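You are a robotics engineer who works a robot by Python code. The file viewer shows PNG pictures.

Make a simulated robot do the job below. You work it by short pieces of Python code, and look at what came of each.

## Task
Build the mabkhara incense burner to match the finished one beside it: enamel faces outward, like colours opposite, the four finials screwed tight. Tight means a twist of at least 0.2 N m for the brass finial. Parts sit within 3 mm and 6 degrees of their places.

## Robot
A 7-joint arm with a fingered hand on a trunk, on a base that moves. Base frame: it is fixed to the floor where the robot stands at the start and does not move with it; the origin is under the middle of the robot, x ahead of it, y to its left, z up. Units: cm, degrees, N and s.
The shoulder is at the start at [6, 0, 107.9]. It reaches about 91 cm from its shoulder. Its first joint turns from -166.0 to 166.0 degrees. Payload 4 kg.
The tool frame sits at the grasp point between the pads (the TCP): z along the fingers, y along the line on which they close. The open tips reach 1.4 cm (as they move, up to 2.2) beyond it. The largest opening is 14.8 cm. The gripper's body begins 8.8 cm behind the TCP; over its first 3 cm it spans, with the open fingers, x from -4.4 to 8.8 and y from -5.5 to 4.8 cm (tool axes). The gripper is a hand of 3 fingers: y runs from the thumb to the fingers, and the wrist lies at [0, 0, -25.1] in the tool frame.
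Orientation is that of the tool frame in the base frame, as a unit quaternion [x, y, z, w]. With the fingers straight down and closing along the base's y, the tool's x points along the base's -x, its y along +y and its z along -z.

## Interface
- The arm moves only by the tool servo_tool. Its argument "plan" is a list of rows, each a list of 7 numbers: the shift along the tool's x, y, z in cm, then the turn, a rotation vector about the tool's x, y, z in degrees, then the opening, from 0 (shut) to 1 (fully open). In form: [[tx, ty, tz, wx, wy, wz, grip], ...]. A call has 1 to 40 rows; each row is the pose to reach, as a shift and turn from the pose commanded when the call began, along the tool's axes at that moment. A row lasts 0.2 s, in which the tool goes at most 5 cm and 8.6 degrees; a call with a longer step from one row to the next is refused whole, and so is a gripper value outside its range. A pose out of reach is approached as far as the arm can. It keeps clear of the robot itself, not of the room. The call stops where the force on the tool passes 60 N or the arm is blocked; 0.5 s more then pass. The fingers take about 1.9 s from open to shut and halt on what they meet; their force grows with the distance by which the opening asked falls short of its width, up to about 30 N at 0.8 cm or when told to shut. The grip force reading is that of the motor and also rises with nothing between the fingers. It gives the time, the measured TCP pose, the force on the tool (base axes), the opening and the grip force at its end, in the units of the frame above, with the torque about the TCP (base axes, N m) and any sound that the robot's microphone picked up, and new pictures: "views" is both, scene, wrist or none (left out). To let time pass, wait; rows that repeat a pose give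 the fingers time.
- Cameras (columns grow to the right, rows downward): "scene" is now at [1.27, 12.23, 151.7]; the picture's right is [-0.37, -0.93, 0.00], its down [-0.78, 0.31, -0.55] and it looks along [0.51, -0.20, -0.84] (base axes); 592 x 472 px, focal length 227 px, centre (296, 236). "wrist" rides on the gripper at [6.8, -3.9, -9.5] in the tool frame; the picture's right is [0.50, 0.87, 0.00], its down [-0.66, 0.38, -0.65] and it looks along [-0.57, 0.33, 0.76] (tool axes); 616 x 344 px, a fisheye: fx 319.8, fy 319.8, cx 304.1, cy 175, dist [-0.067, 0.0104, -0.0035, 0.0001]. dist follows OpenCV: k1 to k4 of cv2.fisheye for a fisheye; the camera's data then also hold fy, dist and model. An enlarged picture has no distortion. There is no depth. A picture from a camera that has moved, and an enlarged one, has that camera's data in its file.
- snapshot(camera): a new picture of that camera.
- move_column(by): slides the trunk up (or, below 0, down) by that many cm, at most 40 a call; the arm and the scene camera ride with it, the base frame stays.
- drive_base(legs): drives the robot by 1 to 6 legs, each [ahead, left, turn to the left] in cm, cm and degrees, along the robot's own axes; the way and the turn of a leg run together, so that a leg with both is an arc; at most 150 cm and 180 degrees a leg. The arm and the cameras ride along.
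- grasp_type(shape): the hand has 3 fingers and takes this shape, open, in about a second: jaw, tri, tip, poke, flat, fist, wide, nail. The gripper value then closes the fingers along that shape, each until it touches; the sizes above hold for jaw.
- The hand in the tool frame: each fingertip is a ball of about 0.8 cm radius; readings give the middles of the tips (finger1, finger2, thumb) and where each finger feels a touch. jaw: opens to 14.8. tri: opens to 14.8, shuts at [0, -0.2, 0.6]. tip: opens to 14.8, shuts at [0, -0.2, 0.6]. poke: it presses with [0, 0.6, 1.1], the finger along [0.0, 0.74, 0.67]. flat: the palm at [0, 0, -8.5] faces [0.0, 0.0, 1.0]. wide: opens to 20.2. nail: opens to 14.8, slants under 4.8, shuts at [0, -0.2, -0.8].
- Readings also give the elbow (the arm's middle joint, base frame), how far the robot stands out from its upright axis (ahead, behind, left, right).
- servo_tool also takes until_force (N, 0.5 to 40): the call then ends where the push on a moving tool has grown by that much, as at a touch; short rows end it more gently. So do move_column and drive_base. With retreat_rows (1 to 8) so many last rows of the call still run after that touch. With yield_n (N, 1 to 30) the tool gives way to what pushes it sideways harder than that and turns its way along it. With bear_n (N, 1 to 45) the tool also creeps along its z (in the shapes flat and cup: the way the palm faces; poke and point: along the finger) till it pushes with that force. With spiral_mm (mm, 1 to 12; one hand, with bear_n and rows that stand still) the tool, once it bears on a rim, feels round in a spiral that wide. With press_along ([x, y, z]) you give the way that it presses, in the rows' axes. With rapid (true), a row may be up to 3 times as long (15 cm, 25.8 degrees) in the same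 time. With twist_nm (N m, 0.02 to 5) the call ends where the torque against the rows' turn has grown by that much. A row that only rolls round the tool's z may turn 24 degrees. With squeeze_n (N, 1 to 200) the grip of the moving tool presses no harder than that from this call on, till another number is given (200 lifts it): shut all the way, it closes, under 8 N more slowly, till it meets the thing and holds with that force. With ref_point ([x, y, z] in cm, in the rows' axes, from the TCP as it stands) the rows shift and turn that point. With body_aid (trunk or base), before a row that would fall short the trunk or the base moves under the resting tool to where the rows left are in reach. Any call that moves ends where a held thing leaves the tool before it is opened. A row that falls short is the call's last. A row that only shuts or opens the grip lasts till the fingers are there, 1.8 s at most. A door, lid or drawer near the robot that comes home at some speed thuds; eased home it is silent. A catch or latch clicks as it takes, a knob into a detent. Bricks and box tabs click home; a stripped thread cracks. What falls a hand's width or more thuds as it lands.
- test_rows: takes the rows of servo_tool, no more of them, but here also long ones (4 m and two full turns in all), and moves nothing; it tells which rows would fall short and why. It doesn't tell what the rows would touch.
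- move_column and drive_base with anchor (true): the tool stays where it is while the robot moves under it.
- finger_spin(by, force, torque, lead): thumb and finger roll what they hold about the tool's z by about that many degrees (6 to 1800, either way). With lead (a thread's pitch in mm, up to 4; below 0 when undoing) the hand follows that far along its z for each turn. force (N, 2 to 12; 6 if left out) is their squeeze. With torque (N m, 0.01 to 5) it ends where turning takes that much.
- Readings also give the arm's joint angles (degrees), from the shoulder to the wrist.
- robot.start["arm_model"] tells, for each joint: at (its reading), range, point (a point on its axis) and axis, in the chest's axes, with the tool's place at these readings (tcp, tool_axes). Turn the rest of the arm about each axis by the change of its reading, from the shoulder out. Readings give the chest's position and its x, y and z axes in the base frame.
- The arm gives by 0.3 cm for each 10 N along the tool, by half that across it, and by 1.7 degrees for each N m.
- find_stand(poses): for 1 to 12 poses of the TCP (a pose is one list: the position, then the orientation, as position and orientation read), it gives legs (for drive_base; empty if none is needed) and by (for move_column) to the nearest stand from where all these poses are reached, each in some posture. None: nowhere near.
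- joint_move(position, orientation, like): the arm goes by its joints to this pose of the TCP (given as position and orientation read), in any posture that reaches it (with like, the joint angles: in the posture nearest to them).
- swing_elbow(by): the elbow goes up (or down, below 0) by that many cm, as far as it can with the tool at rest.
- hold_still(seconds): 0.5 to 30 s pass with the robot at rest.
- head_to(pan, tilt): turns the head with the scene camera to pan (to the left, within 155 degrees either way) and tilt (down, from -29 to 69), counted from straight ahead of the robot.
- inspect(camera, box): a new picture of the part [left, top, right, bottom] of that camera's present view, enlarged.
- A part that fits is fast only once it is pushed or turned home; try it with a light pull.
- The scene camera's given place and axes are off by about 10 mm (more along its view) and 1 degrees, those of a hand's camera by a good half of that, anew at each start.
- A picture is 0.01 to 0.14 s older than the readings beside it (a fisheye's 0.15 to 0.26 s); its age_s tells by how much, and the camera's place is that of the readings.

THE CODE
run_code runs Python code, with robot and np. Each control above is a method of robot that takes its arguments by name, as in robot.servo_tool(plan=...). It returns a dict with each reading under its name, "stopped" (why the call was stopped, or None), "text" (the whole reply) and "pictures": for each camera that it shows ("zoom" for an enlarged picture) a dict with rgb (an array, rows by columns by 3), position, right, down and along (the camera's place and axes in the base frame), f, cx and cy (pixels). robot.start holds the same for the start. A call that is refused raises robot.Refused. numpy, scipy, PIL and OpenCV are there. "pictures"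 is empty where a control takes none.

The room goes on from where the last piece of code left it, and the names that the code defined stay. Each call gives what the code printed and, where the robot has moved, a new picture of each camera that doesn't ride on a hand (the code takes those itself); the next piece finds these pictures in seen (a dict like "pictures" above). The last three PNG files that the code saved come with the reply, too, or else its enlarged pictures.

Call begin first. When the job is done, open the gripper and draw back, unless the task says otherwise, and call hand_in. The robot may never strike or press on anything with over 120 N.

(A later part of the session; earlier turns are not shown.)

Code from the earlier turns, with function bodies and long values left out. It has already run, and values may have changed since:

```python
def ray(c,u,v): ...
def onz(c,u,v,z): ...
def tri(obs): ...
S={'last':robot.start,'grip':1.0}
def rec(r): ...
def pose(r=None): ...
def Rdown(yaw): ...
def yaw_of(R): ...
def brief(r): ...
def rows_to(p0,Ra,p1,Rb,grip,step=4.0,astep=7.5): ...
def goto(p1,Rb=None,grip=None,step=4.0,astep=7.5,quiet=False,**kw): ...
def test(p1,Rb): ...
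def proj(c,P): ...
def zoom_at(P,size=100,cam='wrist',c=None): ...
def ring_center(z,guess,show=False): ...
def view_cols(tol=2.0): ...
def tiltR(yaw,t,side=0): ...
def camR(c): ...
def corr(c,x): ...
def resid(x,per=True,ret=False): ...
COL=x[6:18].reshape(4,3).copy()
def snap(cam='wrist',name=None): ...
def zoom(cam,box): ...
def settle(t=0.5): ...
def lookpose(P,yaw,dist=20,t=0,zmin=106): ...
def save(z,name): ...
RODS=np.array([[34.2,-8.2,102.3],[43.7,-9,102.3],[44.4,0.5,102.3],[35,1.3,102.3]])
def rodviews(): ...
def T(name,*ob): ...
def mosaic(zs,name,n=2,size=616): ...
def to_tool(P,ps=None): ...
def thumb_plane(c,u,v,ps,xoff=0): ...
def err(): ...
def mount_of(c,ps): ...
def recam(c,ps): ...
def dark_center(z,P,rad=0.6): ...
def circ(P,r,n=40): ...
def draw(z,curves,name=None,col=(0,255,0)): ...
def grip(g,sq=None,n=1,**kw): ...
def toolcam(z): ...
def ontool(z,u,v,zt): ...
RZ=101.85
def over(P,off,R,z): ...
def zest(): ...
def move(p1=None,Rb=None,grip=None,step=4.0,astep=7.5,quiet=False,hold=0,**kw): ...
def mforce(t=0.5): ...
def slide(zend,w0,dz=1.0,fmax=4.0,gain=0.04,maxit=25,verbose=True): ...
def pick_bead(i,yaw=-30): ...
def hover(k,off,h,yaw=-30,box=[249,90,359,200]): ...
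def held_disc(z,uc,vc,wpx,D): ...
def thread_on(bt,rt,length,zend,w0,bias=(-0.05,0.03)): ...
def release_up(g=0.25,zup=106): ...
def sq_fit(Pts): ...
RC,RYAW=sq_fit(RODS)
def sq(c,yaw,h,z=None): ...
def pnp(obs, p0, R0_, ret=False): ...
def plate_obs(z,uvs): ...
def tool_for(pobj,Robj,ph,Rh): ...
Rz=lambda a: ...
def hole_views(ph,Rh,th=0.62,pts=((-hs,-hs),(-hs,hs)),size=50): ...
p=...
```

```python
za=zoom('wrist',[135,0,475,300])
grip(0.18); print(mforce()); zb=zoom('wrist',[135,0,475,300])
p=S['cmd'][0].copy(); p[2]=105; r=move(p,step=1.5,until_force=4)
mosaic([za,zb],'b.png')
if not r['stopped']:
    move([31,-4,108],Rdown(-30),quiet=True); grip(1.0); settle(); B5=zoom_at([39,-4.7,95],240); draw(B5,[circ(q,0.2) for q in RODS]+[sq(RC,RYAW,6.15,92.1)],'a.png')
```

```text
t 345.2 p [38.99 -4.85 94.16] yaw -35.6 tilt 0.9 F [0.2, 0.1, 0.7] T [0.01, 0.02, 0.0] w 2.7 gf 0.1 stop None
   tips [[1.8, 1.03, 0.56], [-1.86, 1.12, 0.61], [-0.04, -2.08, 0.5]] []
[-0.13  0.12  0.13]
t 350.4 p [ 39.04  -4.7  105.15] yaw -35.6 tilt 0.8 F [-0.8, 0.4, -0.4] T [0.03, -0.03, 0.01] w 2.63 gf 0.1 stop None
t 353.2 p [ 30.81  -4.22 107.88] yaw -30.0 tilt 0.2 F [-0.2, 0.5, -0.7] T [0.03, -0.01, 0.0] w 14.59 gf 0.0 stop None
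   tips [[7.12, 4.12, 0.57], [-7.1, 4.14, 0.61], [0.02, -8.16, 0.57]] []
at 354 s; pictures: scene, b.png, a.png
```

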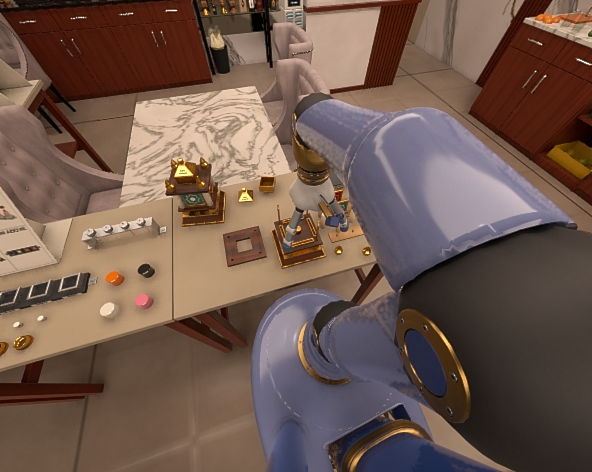

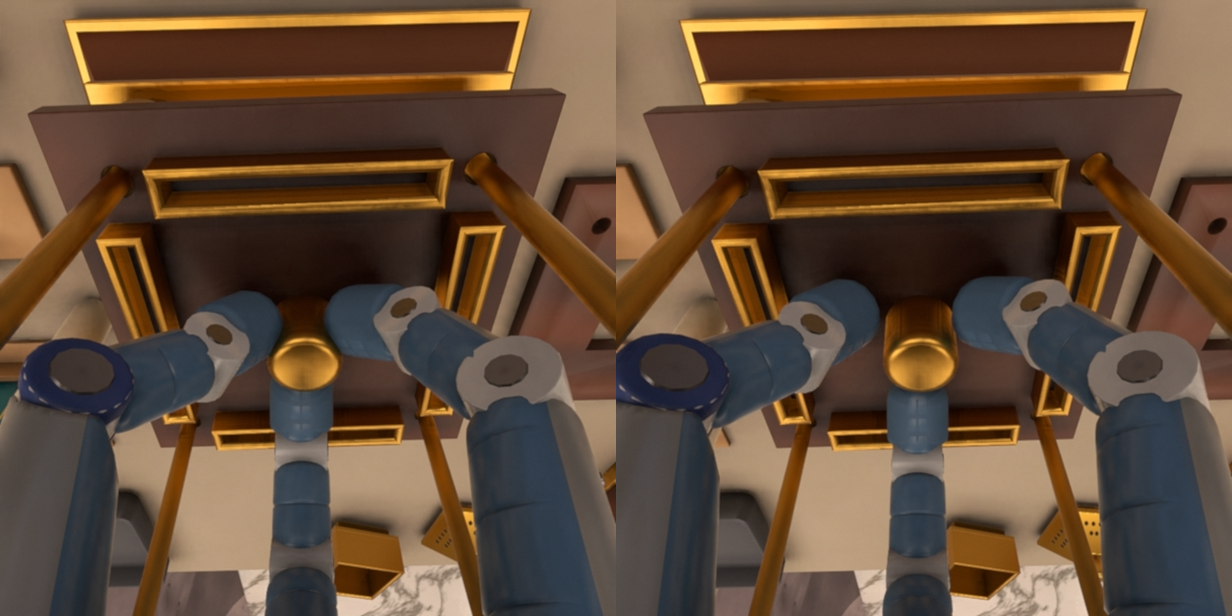

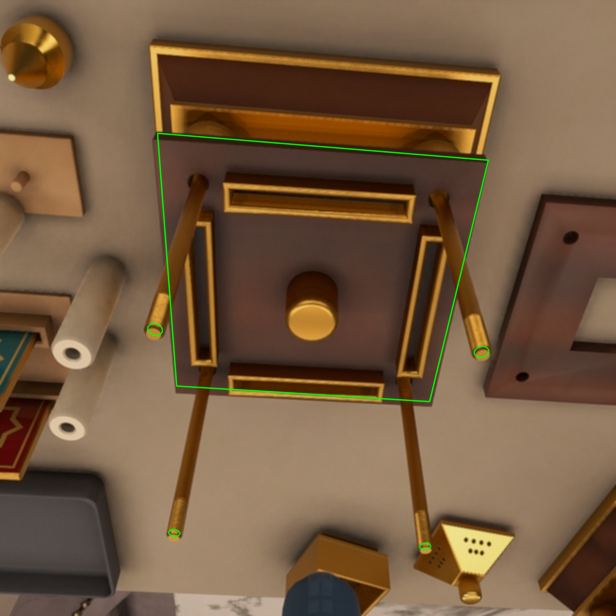

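```python
p,R=lookpose([39,-4.7,92],-60,34,t=-35,zmin=100); print(p,test(p,R)[:200])
p,R=lookpose([39,-4.7,92],-125,34,t=-35,zmin=98); print(p,test(p,R)[:200])
move([36,10,110],Rdown(-80),quiet=True); move([p[0],p[1]+2,108],Rdown(-125),quiet=True); move(p,R); settle()
B6=zoom_at([39,-4.7,94],190); draw(B6,[circ(q,0.2) for q in RODS]+[sq(RC,RYAW,6.15,92.1)],'a.png'); save(B6,'b.png')
```

```text
[ 10.3  11.8 100. ] would fall short: row 3, 4, 5, 6, 7 (row 3: the arm would meet the robot's body; short by 3.7 cm and 7.0 degrees; no clear posture reaches the last pose from here; it does with the base -7.1 cm ahead 
[41.14 20.34 98.  ] every row is in reach
fingertips at the last pose, as now bent (base frame): [[48.7, 22.9, 95.4], [40.7, 13.5, 102.4], [34.5, 24.1, 95.3]]
t 358.9 p [41.01 20.27 97.91] yaw -120.5 tilt 35.3 F [-0.3, -0.5, 0.2] T [0.02, 0.01, 0.02] w 14.77 gf 0.2 stop None
at 359 s; pictures: scene, a.png, b.png
```

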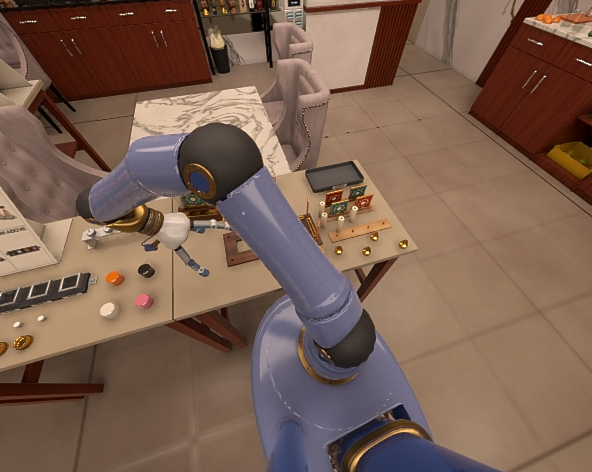

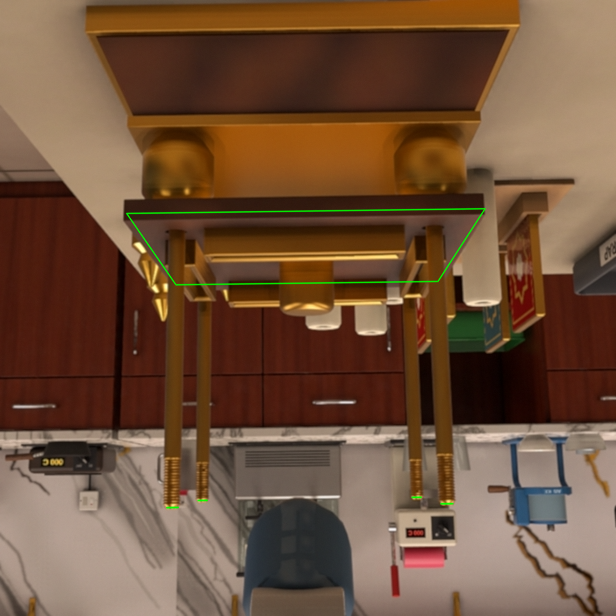

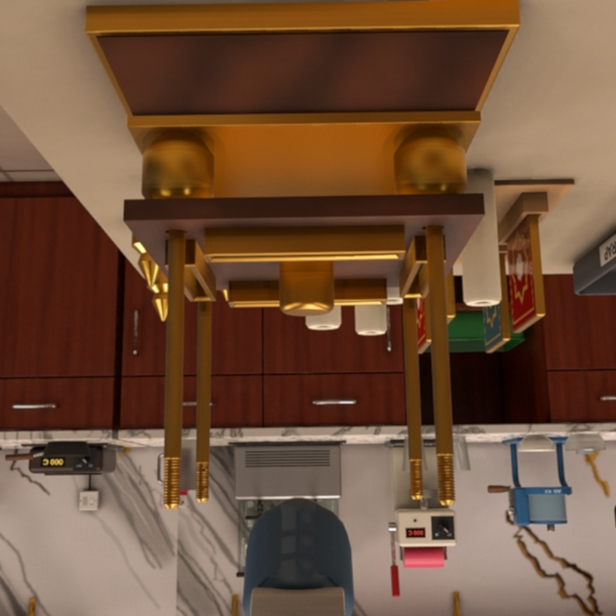

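```python
RB=Rz(RYAW)
def onplane(c,u,v,P,n):
    o,d=ray(c,u,v); return o+d*((np.array(P)-o)@n)/(d@n)
ny=RB.apply([0,1,0]); nx=RB.apply([1,0,0])
def loc(P): return RB.inv().apply(np.array(P)-[RC[0],RC[1],0])
for n,off,uvs in (('base top',6.15,[(129,124),(481,120)]),('plate bot',6.15,[(124,200),(484,194)]),('plate top',6.15,[(123,220),(484,213)]),('rod top',4.59,[(172,507),(447,504)]),('thread',4.89,[(172,457),(444,454)]),('slot top',5.15,[(204,255),(404,252)]),('table',7.45,[(86,6),(519,1)])):
    print(n,[loc(onplane(B6,*uv,RC+ny*off,ny)) for uv in uvs])
zt=zoom_at(RODS[3]-[0,0,0.8],30); save(zt,'a.png')
top=RODS[3]+ny*0.3
zz=np.linspace(100,102,400); uv=proj(zt,np.stack([np.full(400,top[0]),np.full(400,top[1]),zz],1))
from scipy.ndimage import map_coordinates
g=zt['rgb'][:,:,0].astype(float); prof=np.mean([map_coordinates(g,[uv[:,1],uv[:,0]+k],order=1) for k in range(-25,26,5)],0)
from scipy.signal import find_peaks
pk,_=find_peaks(prof,prominence=6); print(zz[pk],np.diff(zz[pk]))
```

```text
base top [array([-6.16,  6.15, 88.85]), array([ 6.21,  6.15, 88.88])]
plate bot [array([-6.24,  6.15, 91.64]), array([ 6.16,  6.15, 91.59])]
plate top [array([-6.25,  6.15, 92.35]), array([ 6.12,  6.15, 92.27])]
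rod top [array([ -4.59,   4.59, 101.9 ]), array([  4.61,   4.59, 101.91])]
thread [array([ -4.58,   4.89, 100.27]), array([  4.54,   4.89, 100.28])]
slot top [array([-3.57,  5.15, 93.38]), array([ 3.44,  5.15, 93.37])]
table [array([-7.54,  7.45, 84.97]), array([ 7.52,  7.45, 85.  ])]
[100.21 100.31 100.4  100.5  100.61 100.7  100.81 100.9  101.   101.1  101.2  101.3  101.4  101.5  101.6  101.7  101.88] [0.11 0.09 0.11 0.11 0.1  0.11 0.1  0.1  0.11 0.1  0.11 0.1  0.11 0.1  0.1  0.19]
at 359 s; pictures: a.png
```

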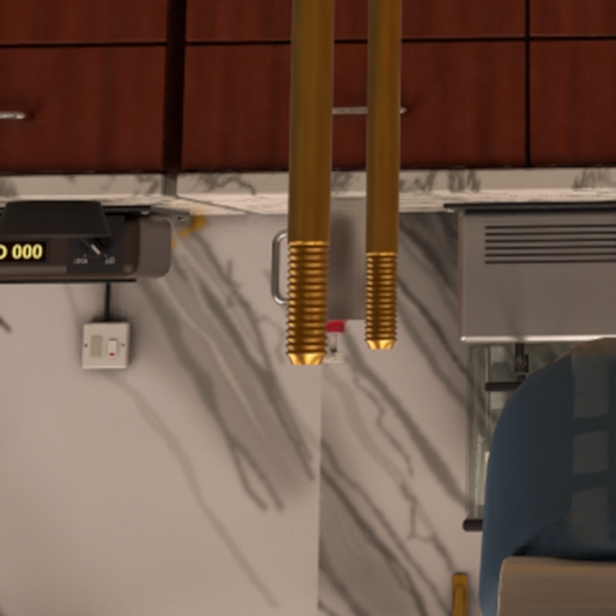

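```python
ZT=85.0; ZP=92.3
move([41,20,109],Rdown(-125),quiet=True); move([40,-5,110],Rdown(-70),quiet=True)
p,R=lookpose([48,-28,90],-35,32,t=10,zmin=107); print(p); move(p,R); settle(); move(p+[0.1,0,0],quiet=True); settle()
c=snap(); N1=zoom_at([48.5,-28,90],220,c=c); save(N1,'a.png')
p,R=lookpose([48,-28,90],-170,32,t=5,zmin=107); print(p); move([50,-22,109],Rdown(-100),quiet=True); move(p,R); settle(); move(p+[0.1,0,0],quiet=True); settle()
c=snap(); N2=zoom_at([48.5,-28,90],230,c=c); save(N2,'b.png')
```

```text
[ 37.51 -27.13 107.  ]
t 364.4 p [ 37.56 -27.07 107.04] yaw -34.8 tilt 10.1 F [-0.4, 0.3, -0.5] T [-0.03, 0.01, 0.0] w 14.77 gf 0.1 stop None
[ 57.68 -19.81 107.  ]
t 370.6 p [ 57.76 -20.04 107.19] yaw -170.0 tilt 5.1 F [0.3, 0.5, 1.0] T [-0.01, -0.02, -0.01] w 14.77 gf 0.0 stop None
at 372 s; pictures: scene, a.png, b.png
```

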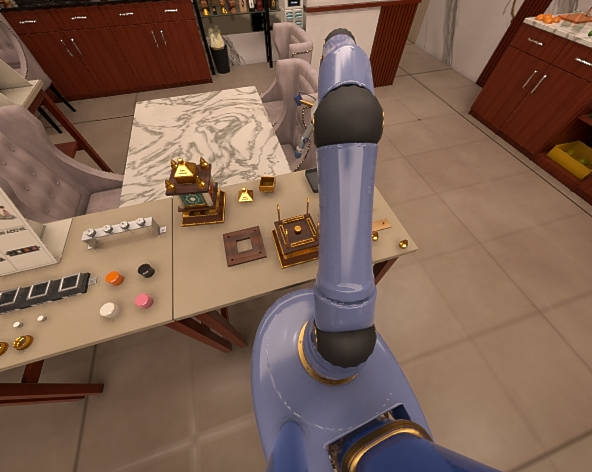

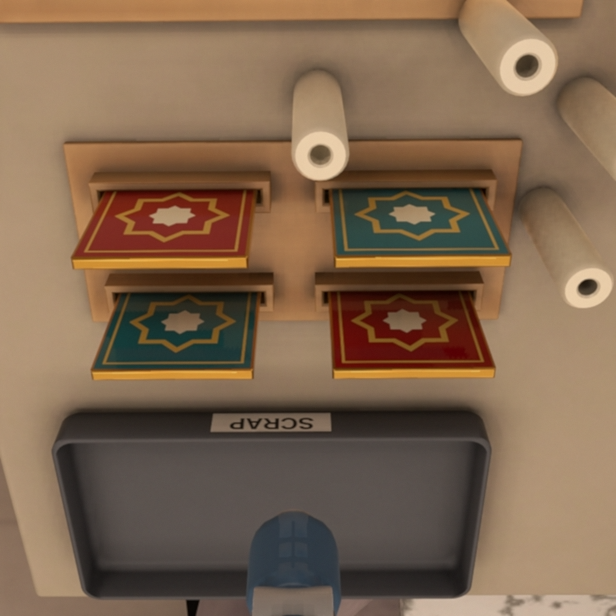

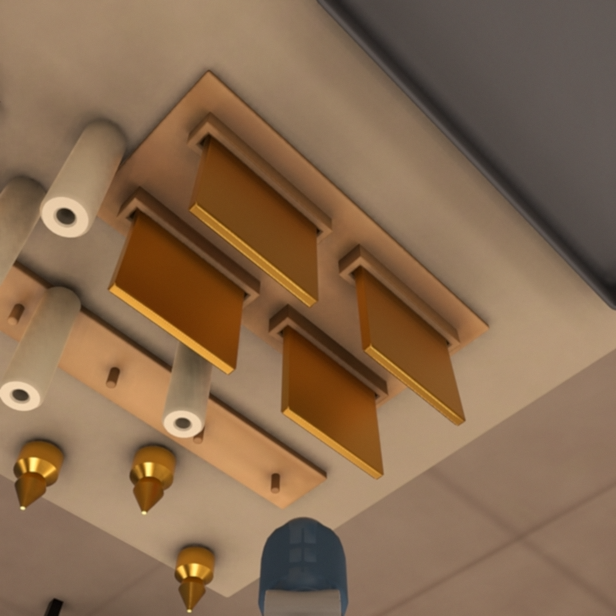

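```python
PAN={}
for n,a,b in (('red_front',((73,264),(380,475)),((247.5,262.5),(285,412))),('teal_front',((335,262.5),(231,372)),((510,261),(112,288))),('teal_back',((93,375),(462,422)),((253,374),(367,349))),('red_back',((333,373),(315,303)),((494,372.5),(194,207)))):
    A=T(n,(N1,a[0]),(N2,a[1])); B=T(n,(N1,b[0]),(N2,b[1])); PAN[n]=(A,B); print('   len',np.linalg.norm(A-B),'yaw',np.degrees(np.arctan2(-(B-A)[0],(B-A)[1])),(A+B)/2)
print('thick',onz(N1,420,256.5,92.3)-onz(N1,420,266.5,92.3))
for i,(u,v) in ((0,(587,287)),(2,(527,65)),(3,(320,153))): print(onz(N1,u,v,COL[i][2]),COL[i])
print(T('rack',(N1,(522,139)),(N2,(100,198))),T('rack',(N1,(94,321)),(N2,(489,325))),T('slot',(N1,(475,313)),(N2,(210,122))))
# hand model: spheres in the tool frame for a given tip radius
def hand_pts(rt):
    pts=[]
    kn=np.array([min(3.6+0.85*rt,4.6+0.45*rt),-4.07]); di=np.array([rt+1.35,-1.3]); tp=np.array([rt,0.58]); ba=np.array([3.8,-9.5])
    for az in (-90,30,150):
        e=np.array([np.cos(np.radians(az)),np.sin(np.radians(az))])
        for a,b,r in ((tp,di,0.95),(di,kn,1.1),(kn,ba,1.2)):
            for t in np.linspace(0,1,6): q=a+(b-a)*t; pts.append([*(e*q[0]),q[1],r])
    pts.append([7.2,-4.1,-10,1.6])
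    return np.array(pts)
def seg(a,b,r,n=12): return np.c_[np.linspace(a,b,n),np.full(n,r)]
def obstacles(cols=(0,1,2,3),pans=None):
    O=[seg(q,q-[0,0,10],0.3) for q in RODS]
    for zz,h in ((ZP-0.3,5.85),(88.6,5.85),(85.6,7.1)):
        s_=sq(RC,RYAW,h,zz); O+=[seg(s_[i],s_[i+1],0.35,25) for i in range(4)]
    O+=[seg(COL[i]-[0,0,0.7],COL[i]-[0,0,7],1.05) for i in cols]
    for n in (PAN if pans is None else pans):
        A,B=PAN[n]; O+=[seg(A-[0,0,d],B-[0,0,d],0.25,14) for d in (0.2,1,2,3)]
    return np.vstack(O)
def clearance(p,yaw,rt,O,ups=(0,1,2,3,4,6,8,10)):
    H=hand_pts(rt); W=np.array(p)+Rdown(yaw).apply(H[:,:3]); m=9
    for u in ups: m=min(m,(np.linalg.norm((W+[0,0,u])[:,None]-O[None,:,:3],axis=2)-H[:,3:4]-O[None,:,3]).min())
    return m
left=[0,1,2,3]
for i in (2,0,1,3):
    left.remove(i); O=obstacles(left)
    print(i,{y:round(clearance(COL[i]-[0,0,0.9],y,2.4,O),1) for y in range(-120,1,10)})
```

```text
red_front [ 44.4  -36.07  92.28] [0.15, 0.15]
red_front [ 44.87 -29.77  92.46] [0.09, 0.09]
   len 6.3255009726716676 yaw -4.320884028650191 [ 44.64 -32.92  92.37]
teal_front [ 45.2  -26.59  92.39] [0.13, 0.13]
teal_front [ 45.74 -20.33  92.42] [0.09, 0.09]
   len 6.282764164901578 yaw -4.9817604974789065 [ 45.47 -23.46  92.41]
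teal_back [ 49.38 -36.5   92.31] [0.12, 0.12]
teal_back [ 49.85 -30.19  92.43] [0.1, 0.1]
   len 6.326991104619381 yaw -4.30895167339405 [ 49.61 -33.35  92.37]
red_back [ 50.2  -27.05  92.3 ] [0.1, 0.1]
red_back [ 50.73 -20.77  92.38] [0.08, 0.08]
   len 6.31049226736507 yaw -4.800259925465025 [ 50.47 -23.91  92.34]
thick [-0.41  0.01  0.  ]
[ 47.27 -17.47  92.2 ] [ 47.14 -17.34  92.2 ]
[ 38.61 -20.24  92.8 ] [ 38.54 -20.12  92.8 ]
[ 41.11 -26.91  92.19] [ 41.06 -26.75  92.19]
rack [ 44.22 -18.45  84.69] [0.2, 0.2]
rack [ 51.19 -38.43  85.22] [0.17, 0.17]
slot [ 51.57 -20.34  86.65] [0.19, 0.19]
[ 44.22 -18.45  84.69] [ 51.19 -38.43  85.22] [ 51.57 -20.34  86.65]
2 {-120: np.float64(0.8), -110: np.float64(0.5), -100: np.float64(0.4), -90: np.float64(0.6), -80: np.float64(1.0), -70: np.float64(1.5), -60: np.float64(2.1), -50: np.float64(2.2), -40: np.float64(2.1), -30: np.float64(2.1), -20: np.float64(1.8), -10: np.float64(1.2), 0: np.float64(0.8)}
0 {-120: np.float64(-0.2), -110: np.float64(-0.5), -100: np.float64(-0.7), -90: np.float64(-1.3), -80: np.float64(-0.1), -70: np.float64(-0.0), -60: np.float64(0.3), -50: np.float64(0.2), -40: np.float64(-0.3), -30: np.float64(-0.9), -20: np.float64(-0.9), -10: np.float64(-0.4), 0: np.float64(-0.2)}
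1 {-120: np.float64(0.3), -110: np.float64(1.0), -100: np.float64(0.7), -90: np.float64(0.3), -80: np.float64(-0.0), -70: np.float64(-0.8), -60: np.float64(-0.5), -50: np.float64(0.1), -40: np.float64(0.3), -30: np.float64(0.5), -20: np.float64(0.9), -10: np.float64(1.4), 0: np.float64(1.9)}
3 {-120: np.float64(-0.2), -110: np.float64(0.2), -100: np.float64(0.6), -90: np.float64(0.6), -80: np.float64(0.1), -70: np.float64(-0.2), -60: np.float64(-0.0), -50: np.float64(0.3), -40: np.float64(-0.3), -30: np.float64(-0.8), -20: np.float64(-0.7), -10: np.float64(-0.5), 0: np.float64(-0.2)}
at 372 s; pictures: none, as the robot has not moved
```

```python
def best(p,rt,O,ys=range(-150,31,5)):
    c=[(round(float(clearance(p,y,rt,O)),2),y) for y in ys]; return sorted(c,reverse=True)[:5]
allp=list(PAN)
print('c1',best(COL[1]-[0,0,0.6],2.25,obstacles([0,3])))
print('c0',best(COL[0]-[0,0,0.6],2.25,obstacles([3])))
print('c3',best(COL[3]-[0,0,0.6],2.25,obstacles([])))
for n in PAN:
    A,B=PAN[n]; O=obstacles([0,3],[m for m in allp if m!=n]); print(n,[(y,round(float(clearance((A+B)/2-[0,0,0.6],y,1.7,O)),2)) for y in (-95,85)])
print('c0 no teal_front',best(COL[0]-[0,0,0.6],2.25,obstacles([3],['red_front','teal_back','red_back'])))
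print('c3 no teal_front',best(COL[3]-[0,0,0.6],2.25,obstacles([],['red_front','teal_back','red_back'])))
```

```text
c1 [(1.66, 5), (1.64, 0), (1.39, -5), (1.37, 10), (1.12, -10)]
c0 [(1.12, 20), (0.92, 15), (0.85, 25), (0.7, 10), (0.7, -110)]
c3 [(1.0, 25), (1.0, -95), (0.8, 20), (0.8, -100), (0.76, 30)]
red_front [(-95, 2.17), (85, 0.78)]
teal_front [(-95, 1.8), (85, 0.85)]
teal_back [(-95, 0.78), (85, 2.23)]
red_back [(-95, 0.76), (85, 2.22)]
c0 no teal_front [(2.6, -5), (2.6, -125), (2.52, -10), (2.52, -130), (2.29, 0)]
c3 no teal_front [(2.94, -10), (2.94, -130), (2.77, -5), (2.77, -125), (2.66, -15)]
at 372 s; pictures: none, as the robot has not moved
```

```python
def approach_col(i,yaw):
    P=COL[i]; R=Rdown(yaw); p=S['cmd'][0]
    if p[2]<106: move([p[0],p[1],107],quiet=True)
    y0=yaw_of(S['cmd'][1]); y0=y0-360 if y0>60 else y0
    if abs(y0-yaw)>120: move([(p[0]+P[0])/2,(p[1]+P[1])/2,107],Rdown((y0+yaw)/2),grip=0.2,quiet=True)
    move([P[0],P[1],107],R,grip=0.2,quiet=True); grip(0.2); move([P[0],P[1],P[2]+4],quiet=True); move([P[0],P[1],P[2]+3],quiet=True); settle(); print(err())
    z=zoom_at(P,110); cand=ring_center(z,None); e,E=min(cand,key=lambda c:np.linalg.norm(onz(z,*c[1][0],P[2])-P))
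    uv=(np.array(e[0])+np.array(E[0]))/2
    a=onz(z,*uv,P[2]); b=onz(recam(z,S['cmd']),*uv,P[2]); print('seen',a,b,'was',P)
    return z,(a+b+P)/3
z,q=approach_col(2,-50); draw(z,[circ(q,0.84)],'a.png'); snap('wrist','w.png')
```

```text
t 376.0 p [ 38.4  -20.02 107.31] yaw -49.9 tilt 0.3 F [0.6, -0.8, -0.3] T [0.0, 0.02, 0.01] w 2.98 gf 0.0 stop None
   tips [[1.96, 1.07, 0.49], [-1.92, 1.11, 0.57], [-0.03, -2.27, 0.56]] []
(array([-0.23, -0.03, -0.13]), array([ 0.21, -0.1 , -0.05]))
seen [ 38.61 -20.06  92.8 ] [ 38.73 -19.99  92.8 ] was [ 38.54 -20.12  92.8 ]
at 378 s; pictures: scene, a.png, w.png
```

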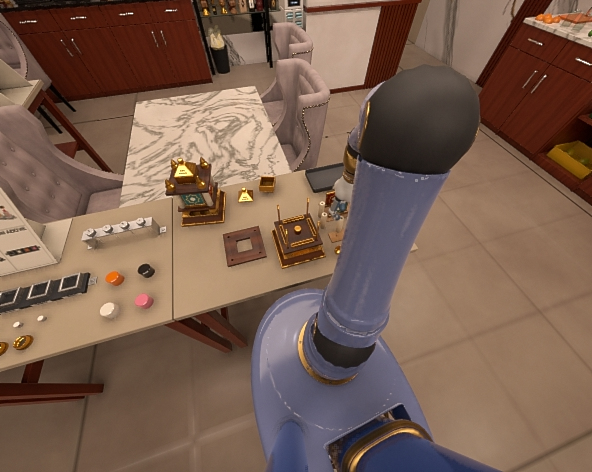

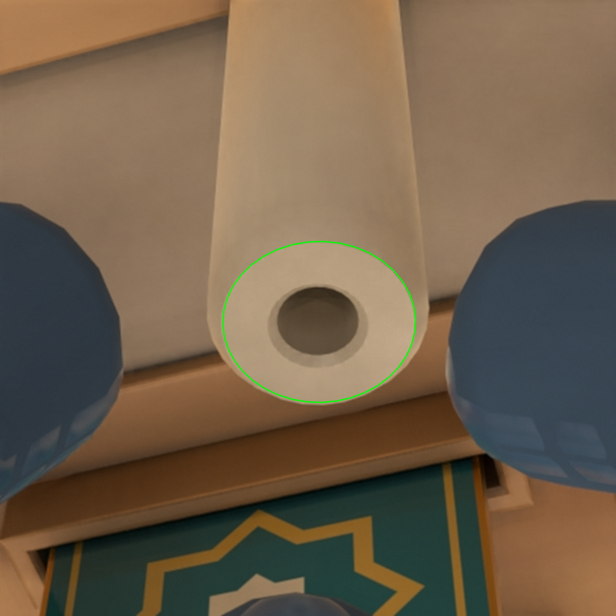

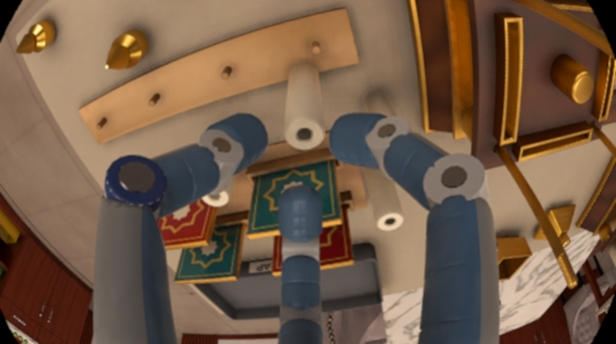

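```python
GC=np.array([0.05,0.1])
def grab_col(q):
    R=S['cmd'][1]; p=over(q,GC,R,q[2]-0.7)
    r=move(p,step=0.8,until_force=3); assert not r['stopped']
    grip(0,sq=8,n=4); settle(); z0=zoom('wrist',[229,40,379,200])
    move(p+[0,0,2],step=0.7,quiet=True); move(p+[0,0,10],step=2.5,quiet=True,until_force=4); print('load',mforce(1),S['last']['grip_width'])
    move([p[0],p[1],112],quiet=True); return z0
def hover_col(k,yaw=-30,off=GC):
    R=Rdown(yaw); move(over(RODS[k],off,R,112.5),R,quiet=True,step=3); move(over(RODS[k],off,R,111.6),R,quiet=True); move(over(RODS[k],off,R,111.3),R,quiet=True); settle(); brief(S['last']); print(err())
    return zoom('wrist',[234,30,374,200])
z0=grab_col(q); z=hover_col(1); mosaic([z0,z],'a.png')
zb=zoom('wrist',[264,10,344,90]); save(zb,'b.png')
```

```text
t 380.1 p [ 38.58 -20.2   92.01] yaw -50.1 tilt 0.2 F [0.2, 0.3, 0.1] T [0.0, -0.02, -0.01] w 2.98 gf 0.0 stop None
t 381.9 p [ 38.6  -20.21  92.02] yaw -50.1 tilt 0.2 F [1.1, -0.3, -0.1] T [-0.02, 0.01, -0.01] w 1.54 gf 8.0 stop None
   tips [[1.4, 0.81, 0.44], [-1.3, 0.68, 0.52], [0.0, -1.43, 0.56]] [('touch', [[0.93, 0.68, 0.48], [-0.8, 0.56, 0.49], [0.0, -0.86, 0.62]])]
load [-0.16 -0.2  -0.31] 1.56
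t 391.8 p [ 43.29  -9.92 111.5 ] yaw -30.3 tilt 0.2 F [-0.6, -0.3, 0.7] T [-0.02, 0.0, -0.02] w 1.59 gf 8.2 stop None
(array([ 0.12, -0.08,  0.2 ]), array([-0.06, -0.22, -0.27]))
at 392 s; pictures: scene, a.png, b.png
```

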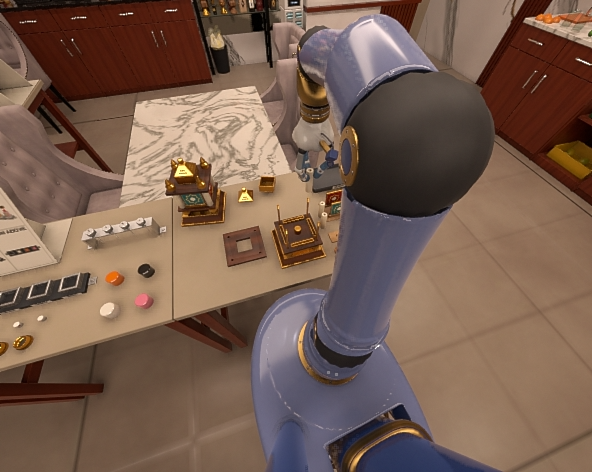

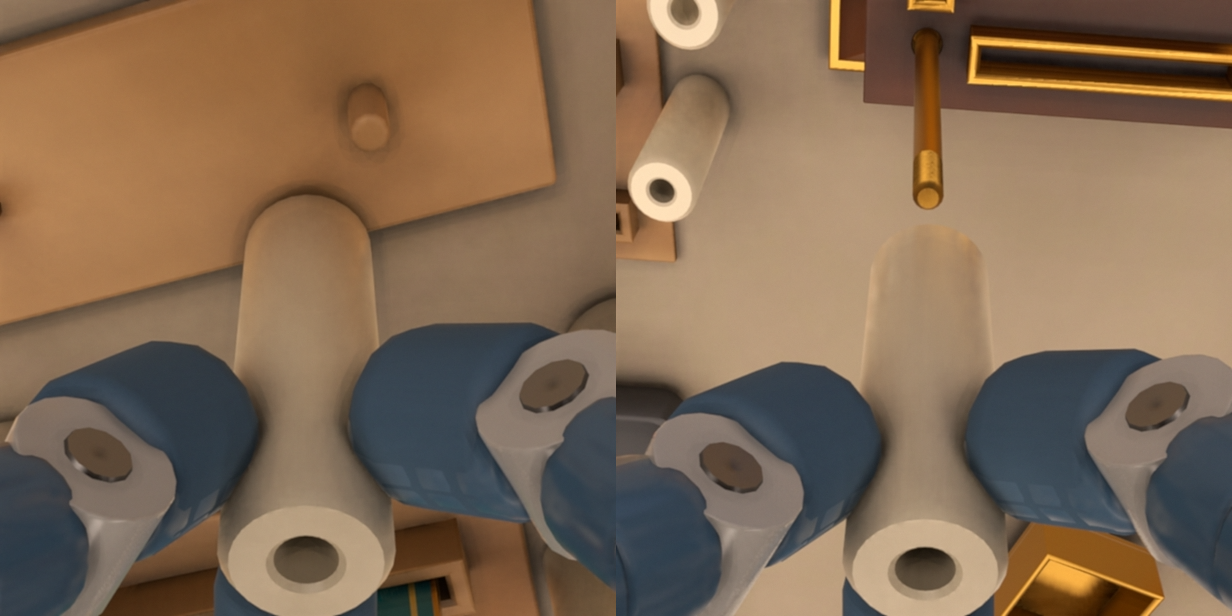

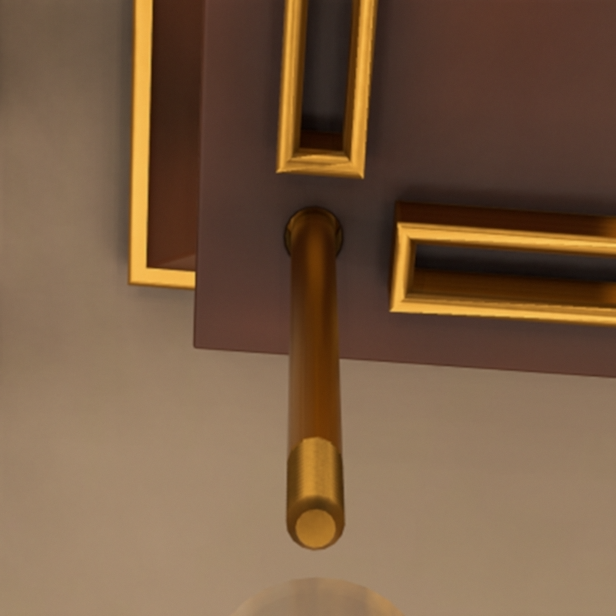

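```python
VD=np.array([-0.866,0.5,0])
def col_pose(z,top_uv,apex_uv,ztop=-0.72):
    t=ontool(z,*top_uv,ztop); b=ontool(z,*apex_uv,ztop+7.2-0.12)+0.96*VD; b[2]=ztop+7.2
    return t,b
print(col_pose(z0,(306,562),(308,194)), held_disc(z0,306,562,154,1.68))
t,b=col_pose(z,(309,571),(311,223)); rt=ontool(zb,315,526,zest()-RZ); print(t,b,rt,onz(zb,315,526,RZ))
def thread_col(t,b,rt,k):
    d=S['cmd'][1].apply([*(rt-b)[:2],0]); e=err()[0]; d[:2]+=0.4*e[:2]; print('shift',d)
    h=b[2]; p=S['cmd'][0]+d; move([p[0],p[1],RZ+h+1.2],quiet=True,step=1); move([p[0],p[1],RZ+h+0.5],quiet=True)
    r=move([p[0],p[1],RZ+h-1.2],step=0.15,until_force=2.5); dep=RZ+h-pose()[0][2]; print('depth',dep)
    if dep<0.3: print('ON TOP?',mforce()); return False
    # bring the top over the rod as it goes in
    d2=S['cmd'][1].apply([*(b-t)[:2],0]); p=S['cmd'][0]+d2*0.8; p[2]=RZ+h-3; r=move(p,step=0.3,until_force=3)
    return slide(ZP+h+0.25,0.35)
ok=thread_col(t,b,rt,1); print(ok); snap('wrist','w.png')
```

```text
(array([ 0.13,  0.08, -0.72]), array([0.11, 0.13, 6.48])) [ 0.    0.15 -0.56]
[ 0.07  0.15 -0.72] [0.13 0.18 6.48] [0.15 0.19 9.55] [ 43.25  -9.83 101.85]
shift [ 0.03 -0.01  0.  ]
t 395.9 p [ 43.15  -9.86 107.22] yaw -30.3 tilt 0.2 F [0.3, 0.1, -0.1] T [-0.01, 0.0, 0.01] w 1.57 gf 7.8 stop None
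depth 1.1099999999999994
t 397.8 p [ 43.01  -9.71 105.4 ] yaw -30.3 tilt 0.2 F [0.1, -1.2, -1.2] T [-0.05, -0.04, 0.01] w 1.57 gf 7.9 stop None
  z 105.41 xy [43.17 -9.81] F [ 0.13 -0.52 -0.76]
  z 104.42 xy [43.17 -9.81] F [-0.06 -0.65 -0.09]
  z 103.54 xy [43.17 -9.84] F [ 0.03 -0.01 -0.31]
  z 102.41 xy [43.17 -9.84] F [0.02 0.09 0.09]
  z 101.41 xy [43.17 -9.84] F [-0.35 -0.33 -0.05]
  z 100.14 xy [43.17 -9.84] F [-0.12  0.02 -0.46]
  z 99.36 xy [43.17 -9.84] F [-0.42  0.18  0.41]
  z 99.05 xy [43.17 -9.84] F [-0.35  0.52 -0.06]
True
at 409 s; pictures: scene, w.png
```

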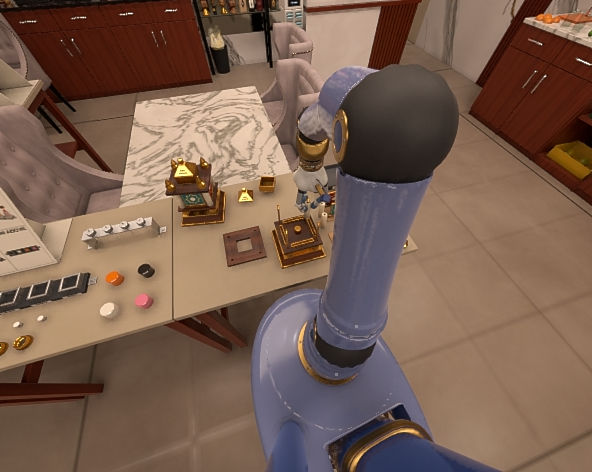

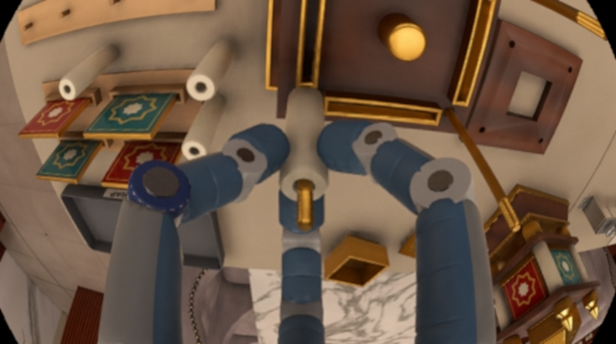

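```python
def seat_release(dz=0.7,g=0.2,zup=107,f=2.5):
    p=S['cmd'][0].copy(); p[2]-=dz; r=move(p,step=0.12,until_force=f); print('seat at',pose()[0][2],bool(r['stopped']))
    grip(g); settle(); p=S['cmd'][0].copy(); p[2]=zup; move(p,step=2.5,until_force=5,quiet=True)
seat_release(); settle(); save(zoom_at(RODS[1]-[0,0,6],150),'b.png')
z,q=approach_col(1,2); draw(z,[circ(q,0.84)],'a.png'); snap('wrist','w.png')
```

```text
t 410.2 p [43.03 -9.76 98.86] yaw -30.3 tilt 0.2 F [1.1, -0.5, 1.2] T [0.04, 0.0, -0.01] w 1.6 gf 8.1 stop stopped in row 6: the force on the tool changed by as much as was asked; the commanded pose now lies on the row's line, as far along as the tool got
seat at 98.86 True
t 411.4 p [43.02 -9.76 98.84] yaw -30.3 tilt 0.2 F [-0.3, -1.0, 0.0] T [0.01, 0.02, -0.02] w 3.06 gf 0.0 stop None
   tips [[2.0, 1.13, 0.49], [-1.86, 1.12, 0.68], [-0.01, -2.28, 0.52]] []
t 417.8 p [ 42.19 -15.83 106.87] yaw 2.1 tilt 0.2 F [-0.3, 0.5, 0.6] T [0.02, 0.01, 0.0] w 3.14 gf 0.0 stop None
   tips [[2.0, 1.13, 0.49], [-1.86, 1.12, 0.68], [-0.01, -2.32, 0.53]] []
(array([ 0.1 ,  0.21, -0.23]), array([ 0.  ,  0.  , -0.17]))
seen [ 42.34 -15.98  92.2 ] [ 42.42 -16.02  92.2 ] was [ 42.41 -15.95  92.2 ]
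at 420 s; pictures: scene, b.png, a.png, w.png
```

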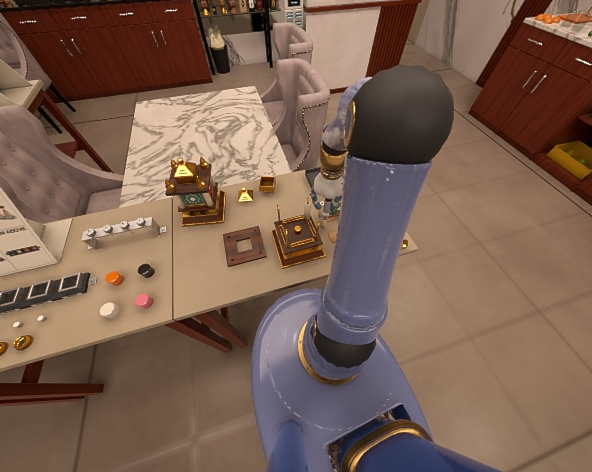

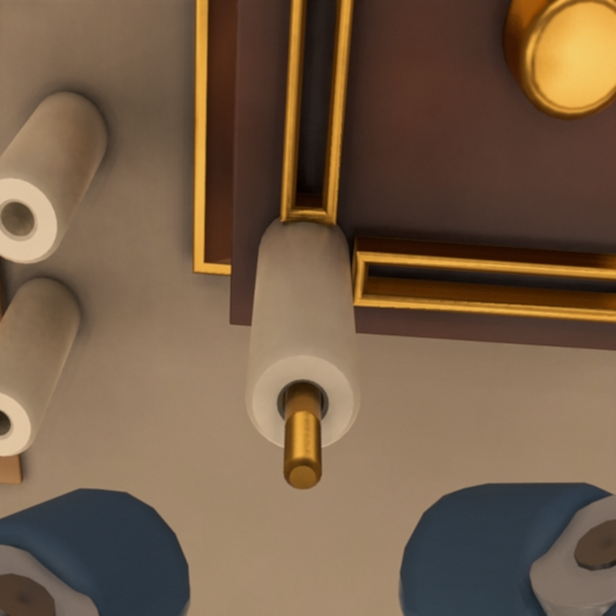

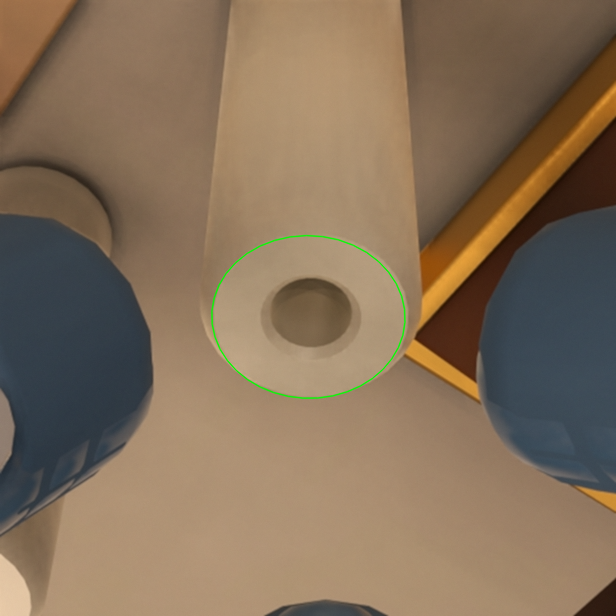

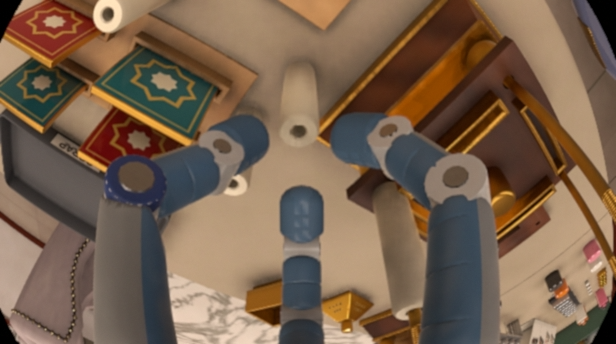

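```python
PLACED=[1]
_obs0=obstacles
def obstacles(cols=(0,1,2,3),pans=None):
    return np.vstack([_obs0(cols,pans)]+[seg([*RODS[k][:2],98.8],[*RODS[k][:2],92.5],1.0) for k in PLACED])
_hp0=hand_pts
def hand_pts(rt):
    a=np.radians(np.arange(0,360,30)); return np.vstack([_hp0(rt),np.c_[3.2*np.cos(a),3.2*np.sin(a),np.full(12,-10.6),np.full(12,1.8)]])
print(clearance(q-[0,0,0.7],2,2.3,obstacles([0,3])), best(COL[0]-[0,0,0.7],2.3,obstacles([3])))
z0=grab_col(q); z=hover_col(2)
def colshots():
    zt=zoom('wrist',[269,150,339,220]); zb=zoom('wrist',[269,45,339,115]); mosaic([zt,zb],'a.png'); return zt,zb
zt,zb=colshots()
```

```text
1.0937605233300727 [(1.07, 20), (0.92, 15), (0.79, 25), (0.7, 10), (0.7, -110)]
t 421.9 p [ 42.37 -16.21  91.33] yaw 1.8 tilt 0.1 F [0.3, 0.3, -0.4] T [-0.01, -0.01, 0.0] w 3.14 gf 0.2 stop None
t 423.9 p [ 42.37 -16.2   91.34] yaw 1.8 tilt 0.0 F [0.6, 0.3, -0.1] T [0.0, 0.01, 0.01] w 1.64 gf 6.2 stop None
   tips [[1.57, 0.83, 0.47], [-1.24, 0.66, 0.6], [0.01, -1.39, 0.52]] [('touch', [[0.91, 0.59, 0.48], [-0.76, 0.51, 0.66], [-0.01, -0.68, 0.51]])]
load [ 0.31  0.08 -0.51] 1.65
t 434.6 p [ 43.96  -0.55 111.29] yaw -30.1 tilt 0.4 F [0.3, 0.2, -1.1] T [-0.01, -0.03, 0.01] w 1.58 gf 5.4 stop None
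(array([-0.02,  0.14, -0.01]), array([-0.31, -0.27, -0.13]))
at 435 s; pictures: scene, a.png
```

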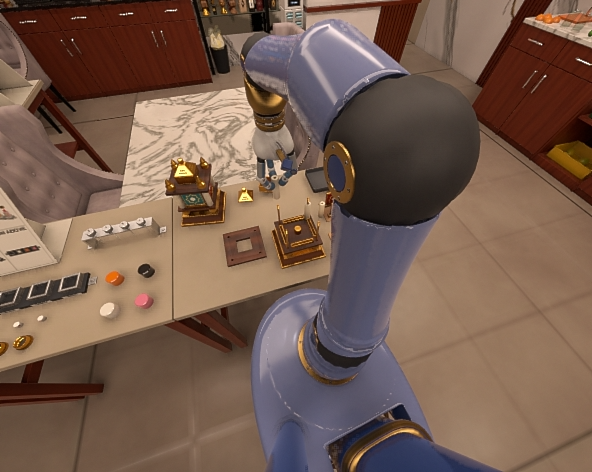

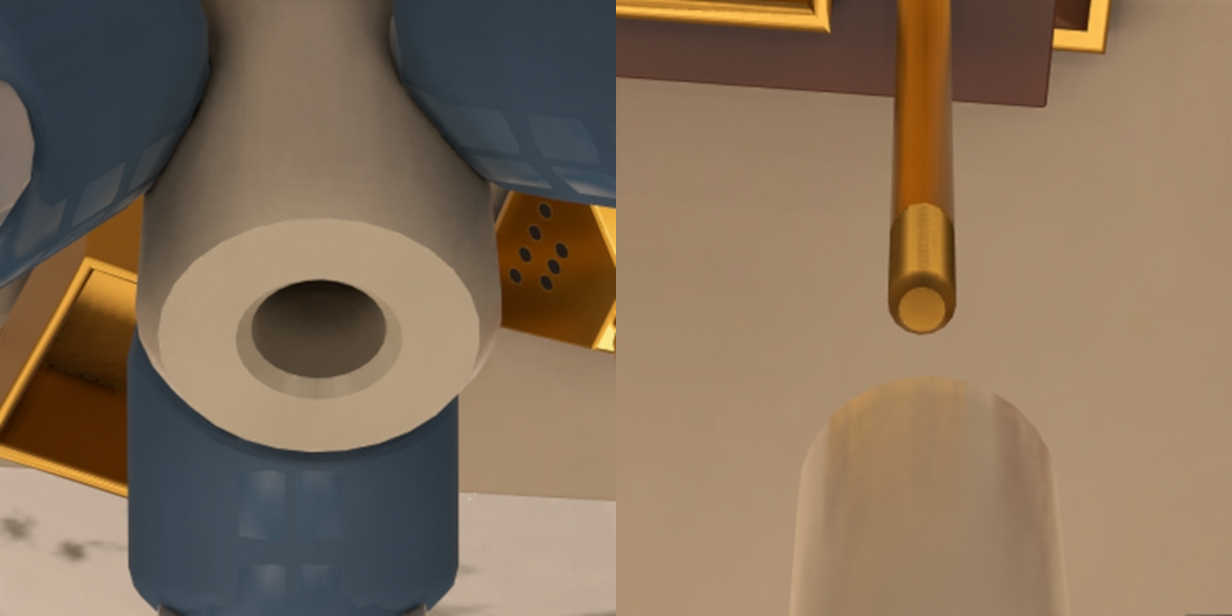

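```python
def col_meas(zt,zb,top,wpx,apex,rod):
    t0=held_disc(zt,*top,wpx,1.68); ztop=0.5*(t0[2]-0.1)+0.5*(-0.72)
    t=ontool(zt,*top,ztop); b=ontool(zb,*apex,ztop+7.2-0.12)+0.96*VD; b[2]=ztop+7.2
    rt=ontool(zb,*rod,zest()-RZ); print('top',t0,t,'bot',b,'rod',rt,onz(zb,*rod,RZ)); return t,b,rt
t,b,rt=col_meas(zt,zb,(319,339),320,(311,376),(306,309))
ok=thread_col(t,b,rt,2); print(ok)
if ok:
    seat_release(); PLACED.append(2); settle(); save(zoom_at(RODS[2]-[0,0,6],150),'b.png')
    z,q=approach_col(0,20); draw(z,[circ(q,0.84)],'a.png'); snap('wrist','w.png')
```

```text
top [ 0.07  0.2  -0.83] [ 0.06  0.21 -0.83] bot [0.01 0.21 6.37] rod [0.06 0.14 9.45] [ 44.12  -0.64 101.85]
shift [-0.09  0.02  0.  ]
t 439.0 p [ 43.88  -0.7  107.11] yaw -30.1 tilt 0.4 F [-0.7, 0.2, -0.2] T [0.04, -0.01, 0.01] w 1.59 gf 5.5 stop None
depth 1.1141788368728953
t 440.9 p [ 43.87  -0.63 105.18] yaw -30.1 tilt 0.4 F [0.3, 0.9, -1.0] T [-0.02, 0.0, -0.02] w 1.59 gf 5.3 stop None
  z 105.18 xy [43.93 -0.69] F [ 0.15 -0.09 -0.3 ]
  z 104.36 xy [43.93 -0.69] F [-0.4   0.59 -0.42]
  z 103.27 xy [43.91 -0.67] F [ 0.84  0.54 -0.41]
  z 102.09 xy [43.95 -0.65] F [ 0.51  0.08 -0.35]
  z 100.98 xy [43.95 -0.65] F [ 0.3   0.21 -0.03]
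  z 100.13 xy [43.95 -0.65] F [ 0.2   0.39 -0.22]
  z 99.25 xy [43.95 -0.65] F [ 0.27 -0.11  0.1 ]
  z 98.82 xy [43.95 -0.65] F [ 0.09 -0.18 -0.23]
True
t 453.0 p [43.85 -0.72 98.57] yaw -30.1 tilt 0.4 F [0.3, 1.9, 1.0] T [0.01, -0.02, 0.0] w 1.63 gf 6.6 stop stopped in row 3: the force on the tool changed by as much as was asked; the commanded pose now lies on the row's line, as far along as the tool got
seat at 98.57 True
t 454.3 p [43.86 -0.72 98.55] yaw -30.1 tilt 0.4 F [0.8, 0.3, 0.5] T [0.03, -0.01, 0.01] w 2.85 gf 0.0 stop None
   tips [[2.0, 1.16, 0.65], [-1.92, 1.16, 0.56], [-0.04, -2.2, 0.65]] []
t 461.2 p [ 47.14 -17.56 107.37] yaw 20.0 tilt 0.3 F [0.6, 0.0, 0.6] T [-0.05, -0.02, -0.02] w 2.91 gf 0.1 stop None
   tips [[2.0, 1.16, 0.65], [-1.92, 1.16, 0.56], [0.03, -2.26, 0.59]] []
(array([0.11, 0.04, 0.3 ]), array([-0.07, -0.25, -0.08]))
Traceback (most recent call last):
  File "code53", line 10, in <module>
    z,q=approach_col(0,20); draw(z,[circ(q,0.84)],'a.png'); snap('wrist','w.png')
        ~~~~~~~~~~~~^^^^^^
  File "code48", line 8, in approach_col
    z=zoom_at(P,110); cand=ring_center(z,None); e,E=min(cand,key=lambda c:np.linalg.norm(onz(z,*c[1][0],P[2])-P))
                                                    ~~~^^^^^^^^^^^^^^^^^^^^^^^^^^^^^^^^^^^^^^^^^^^^^^^^^^^^^^^^^^
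ValueError: min() iterable argument is empty
at 463 s; pictures: scene, b.png
```

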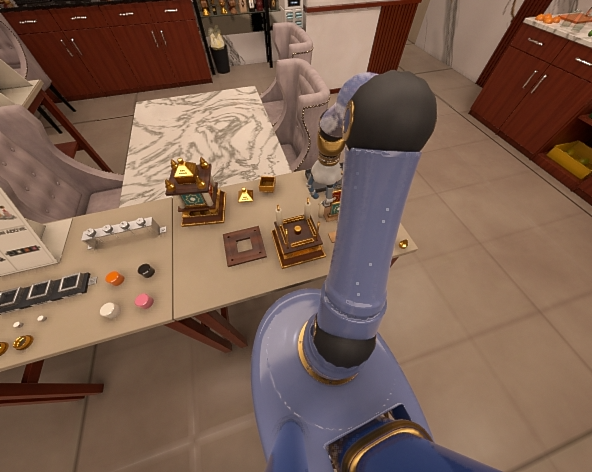

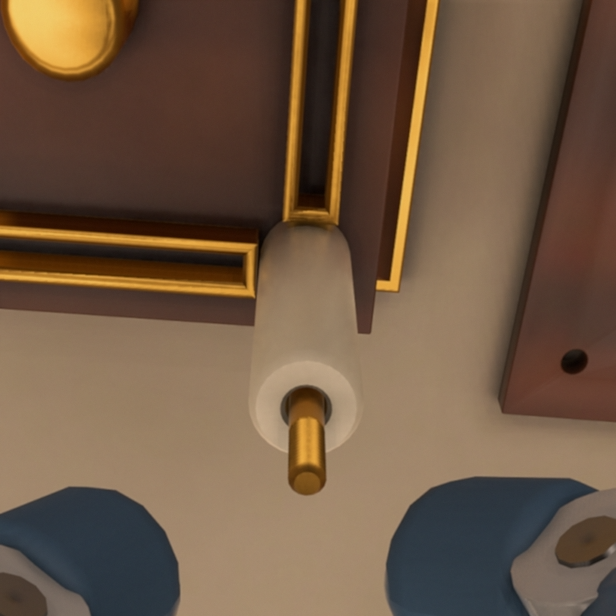

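```python
z=zoom_at(COL[0],110); draw(z,[circ(COL[0],0.84)],'a.png'); snap('wrist','w.png'); brief(S['last']); print(S['cmd'][0])
```

```text
t 463.4 p [ 47.25 -17.3   95.5 ] yaw 19.9 tilt 0.3 F [-0.4, 0.0, -0.4] T [0.0, 0.02, -0.01] w 2.91 gf 0.0 stop None
[ 47.14 -17.34  95.2 ]
at 463 s; pictures: a.png, w.png
```

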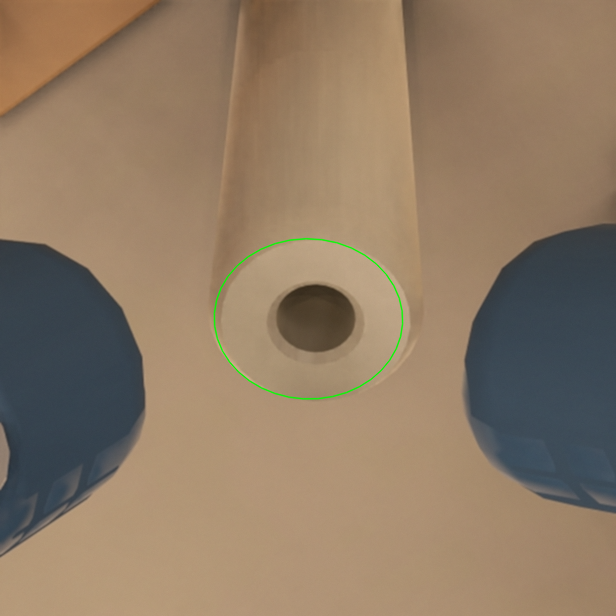

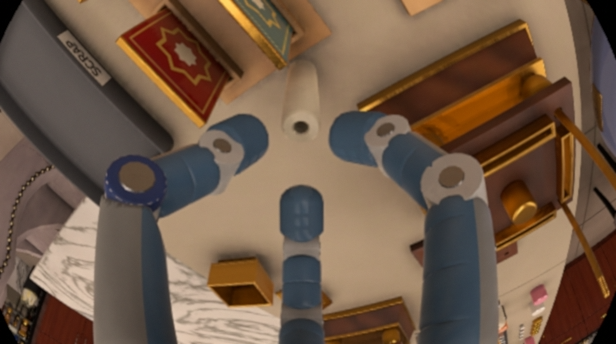

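```python
q=(onz(z,316,322,92.2)+COL[0])/2; print(q)
z0=grab_col(q); z=hover_col(0); zt,zb=colshots()
```

```text
[ 47.11 -17.32  92.2 ]
t 465.3 p [ 47.23 -17.57  91.73] yaw 19.9 tilt 0.3 F [-0.6, 0.4, 0.1] T [0.02, -0.02, 0.03] w 2.91 gf 0.1 stop None
t 467.1 p [ 47.22 -17.57  91.73] yaw 19.9 tilt 0.3 F [0.0, -0.3, -0.2] T [0.01, 0.02, 0.02] w 1.4 gf 8.5 stop None
   tips [[1.28, 0.7, 0.61], [-1.48, 0.72, 0.59], [0.03, -1.42, 0.43]] [('touch', [[0.78, 0.5, 0.6], [-0.94, 0.51, 0.56], [0.13, -0.89, 0.47]])]
load [-0.32 -0.22 -0.21] 1.41
t 478.1 p [ 33.86  -9.06 111.22] yaw -30.0 tilt 0.1 F [-0.8, -0.4, 0.0] T [0.0, -0.03, 0.0] w 1.4 gf 7.7 stop None
(array([-0.17, -0.04, -0.08]), array([-0.11,  0.03, -0.02]))
at 478 s; pictures: scene, a.png
```

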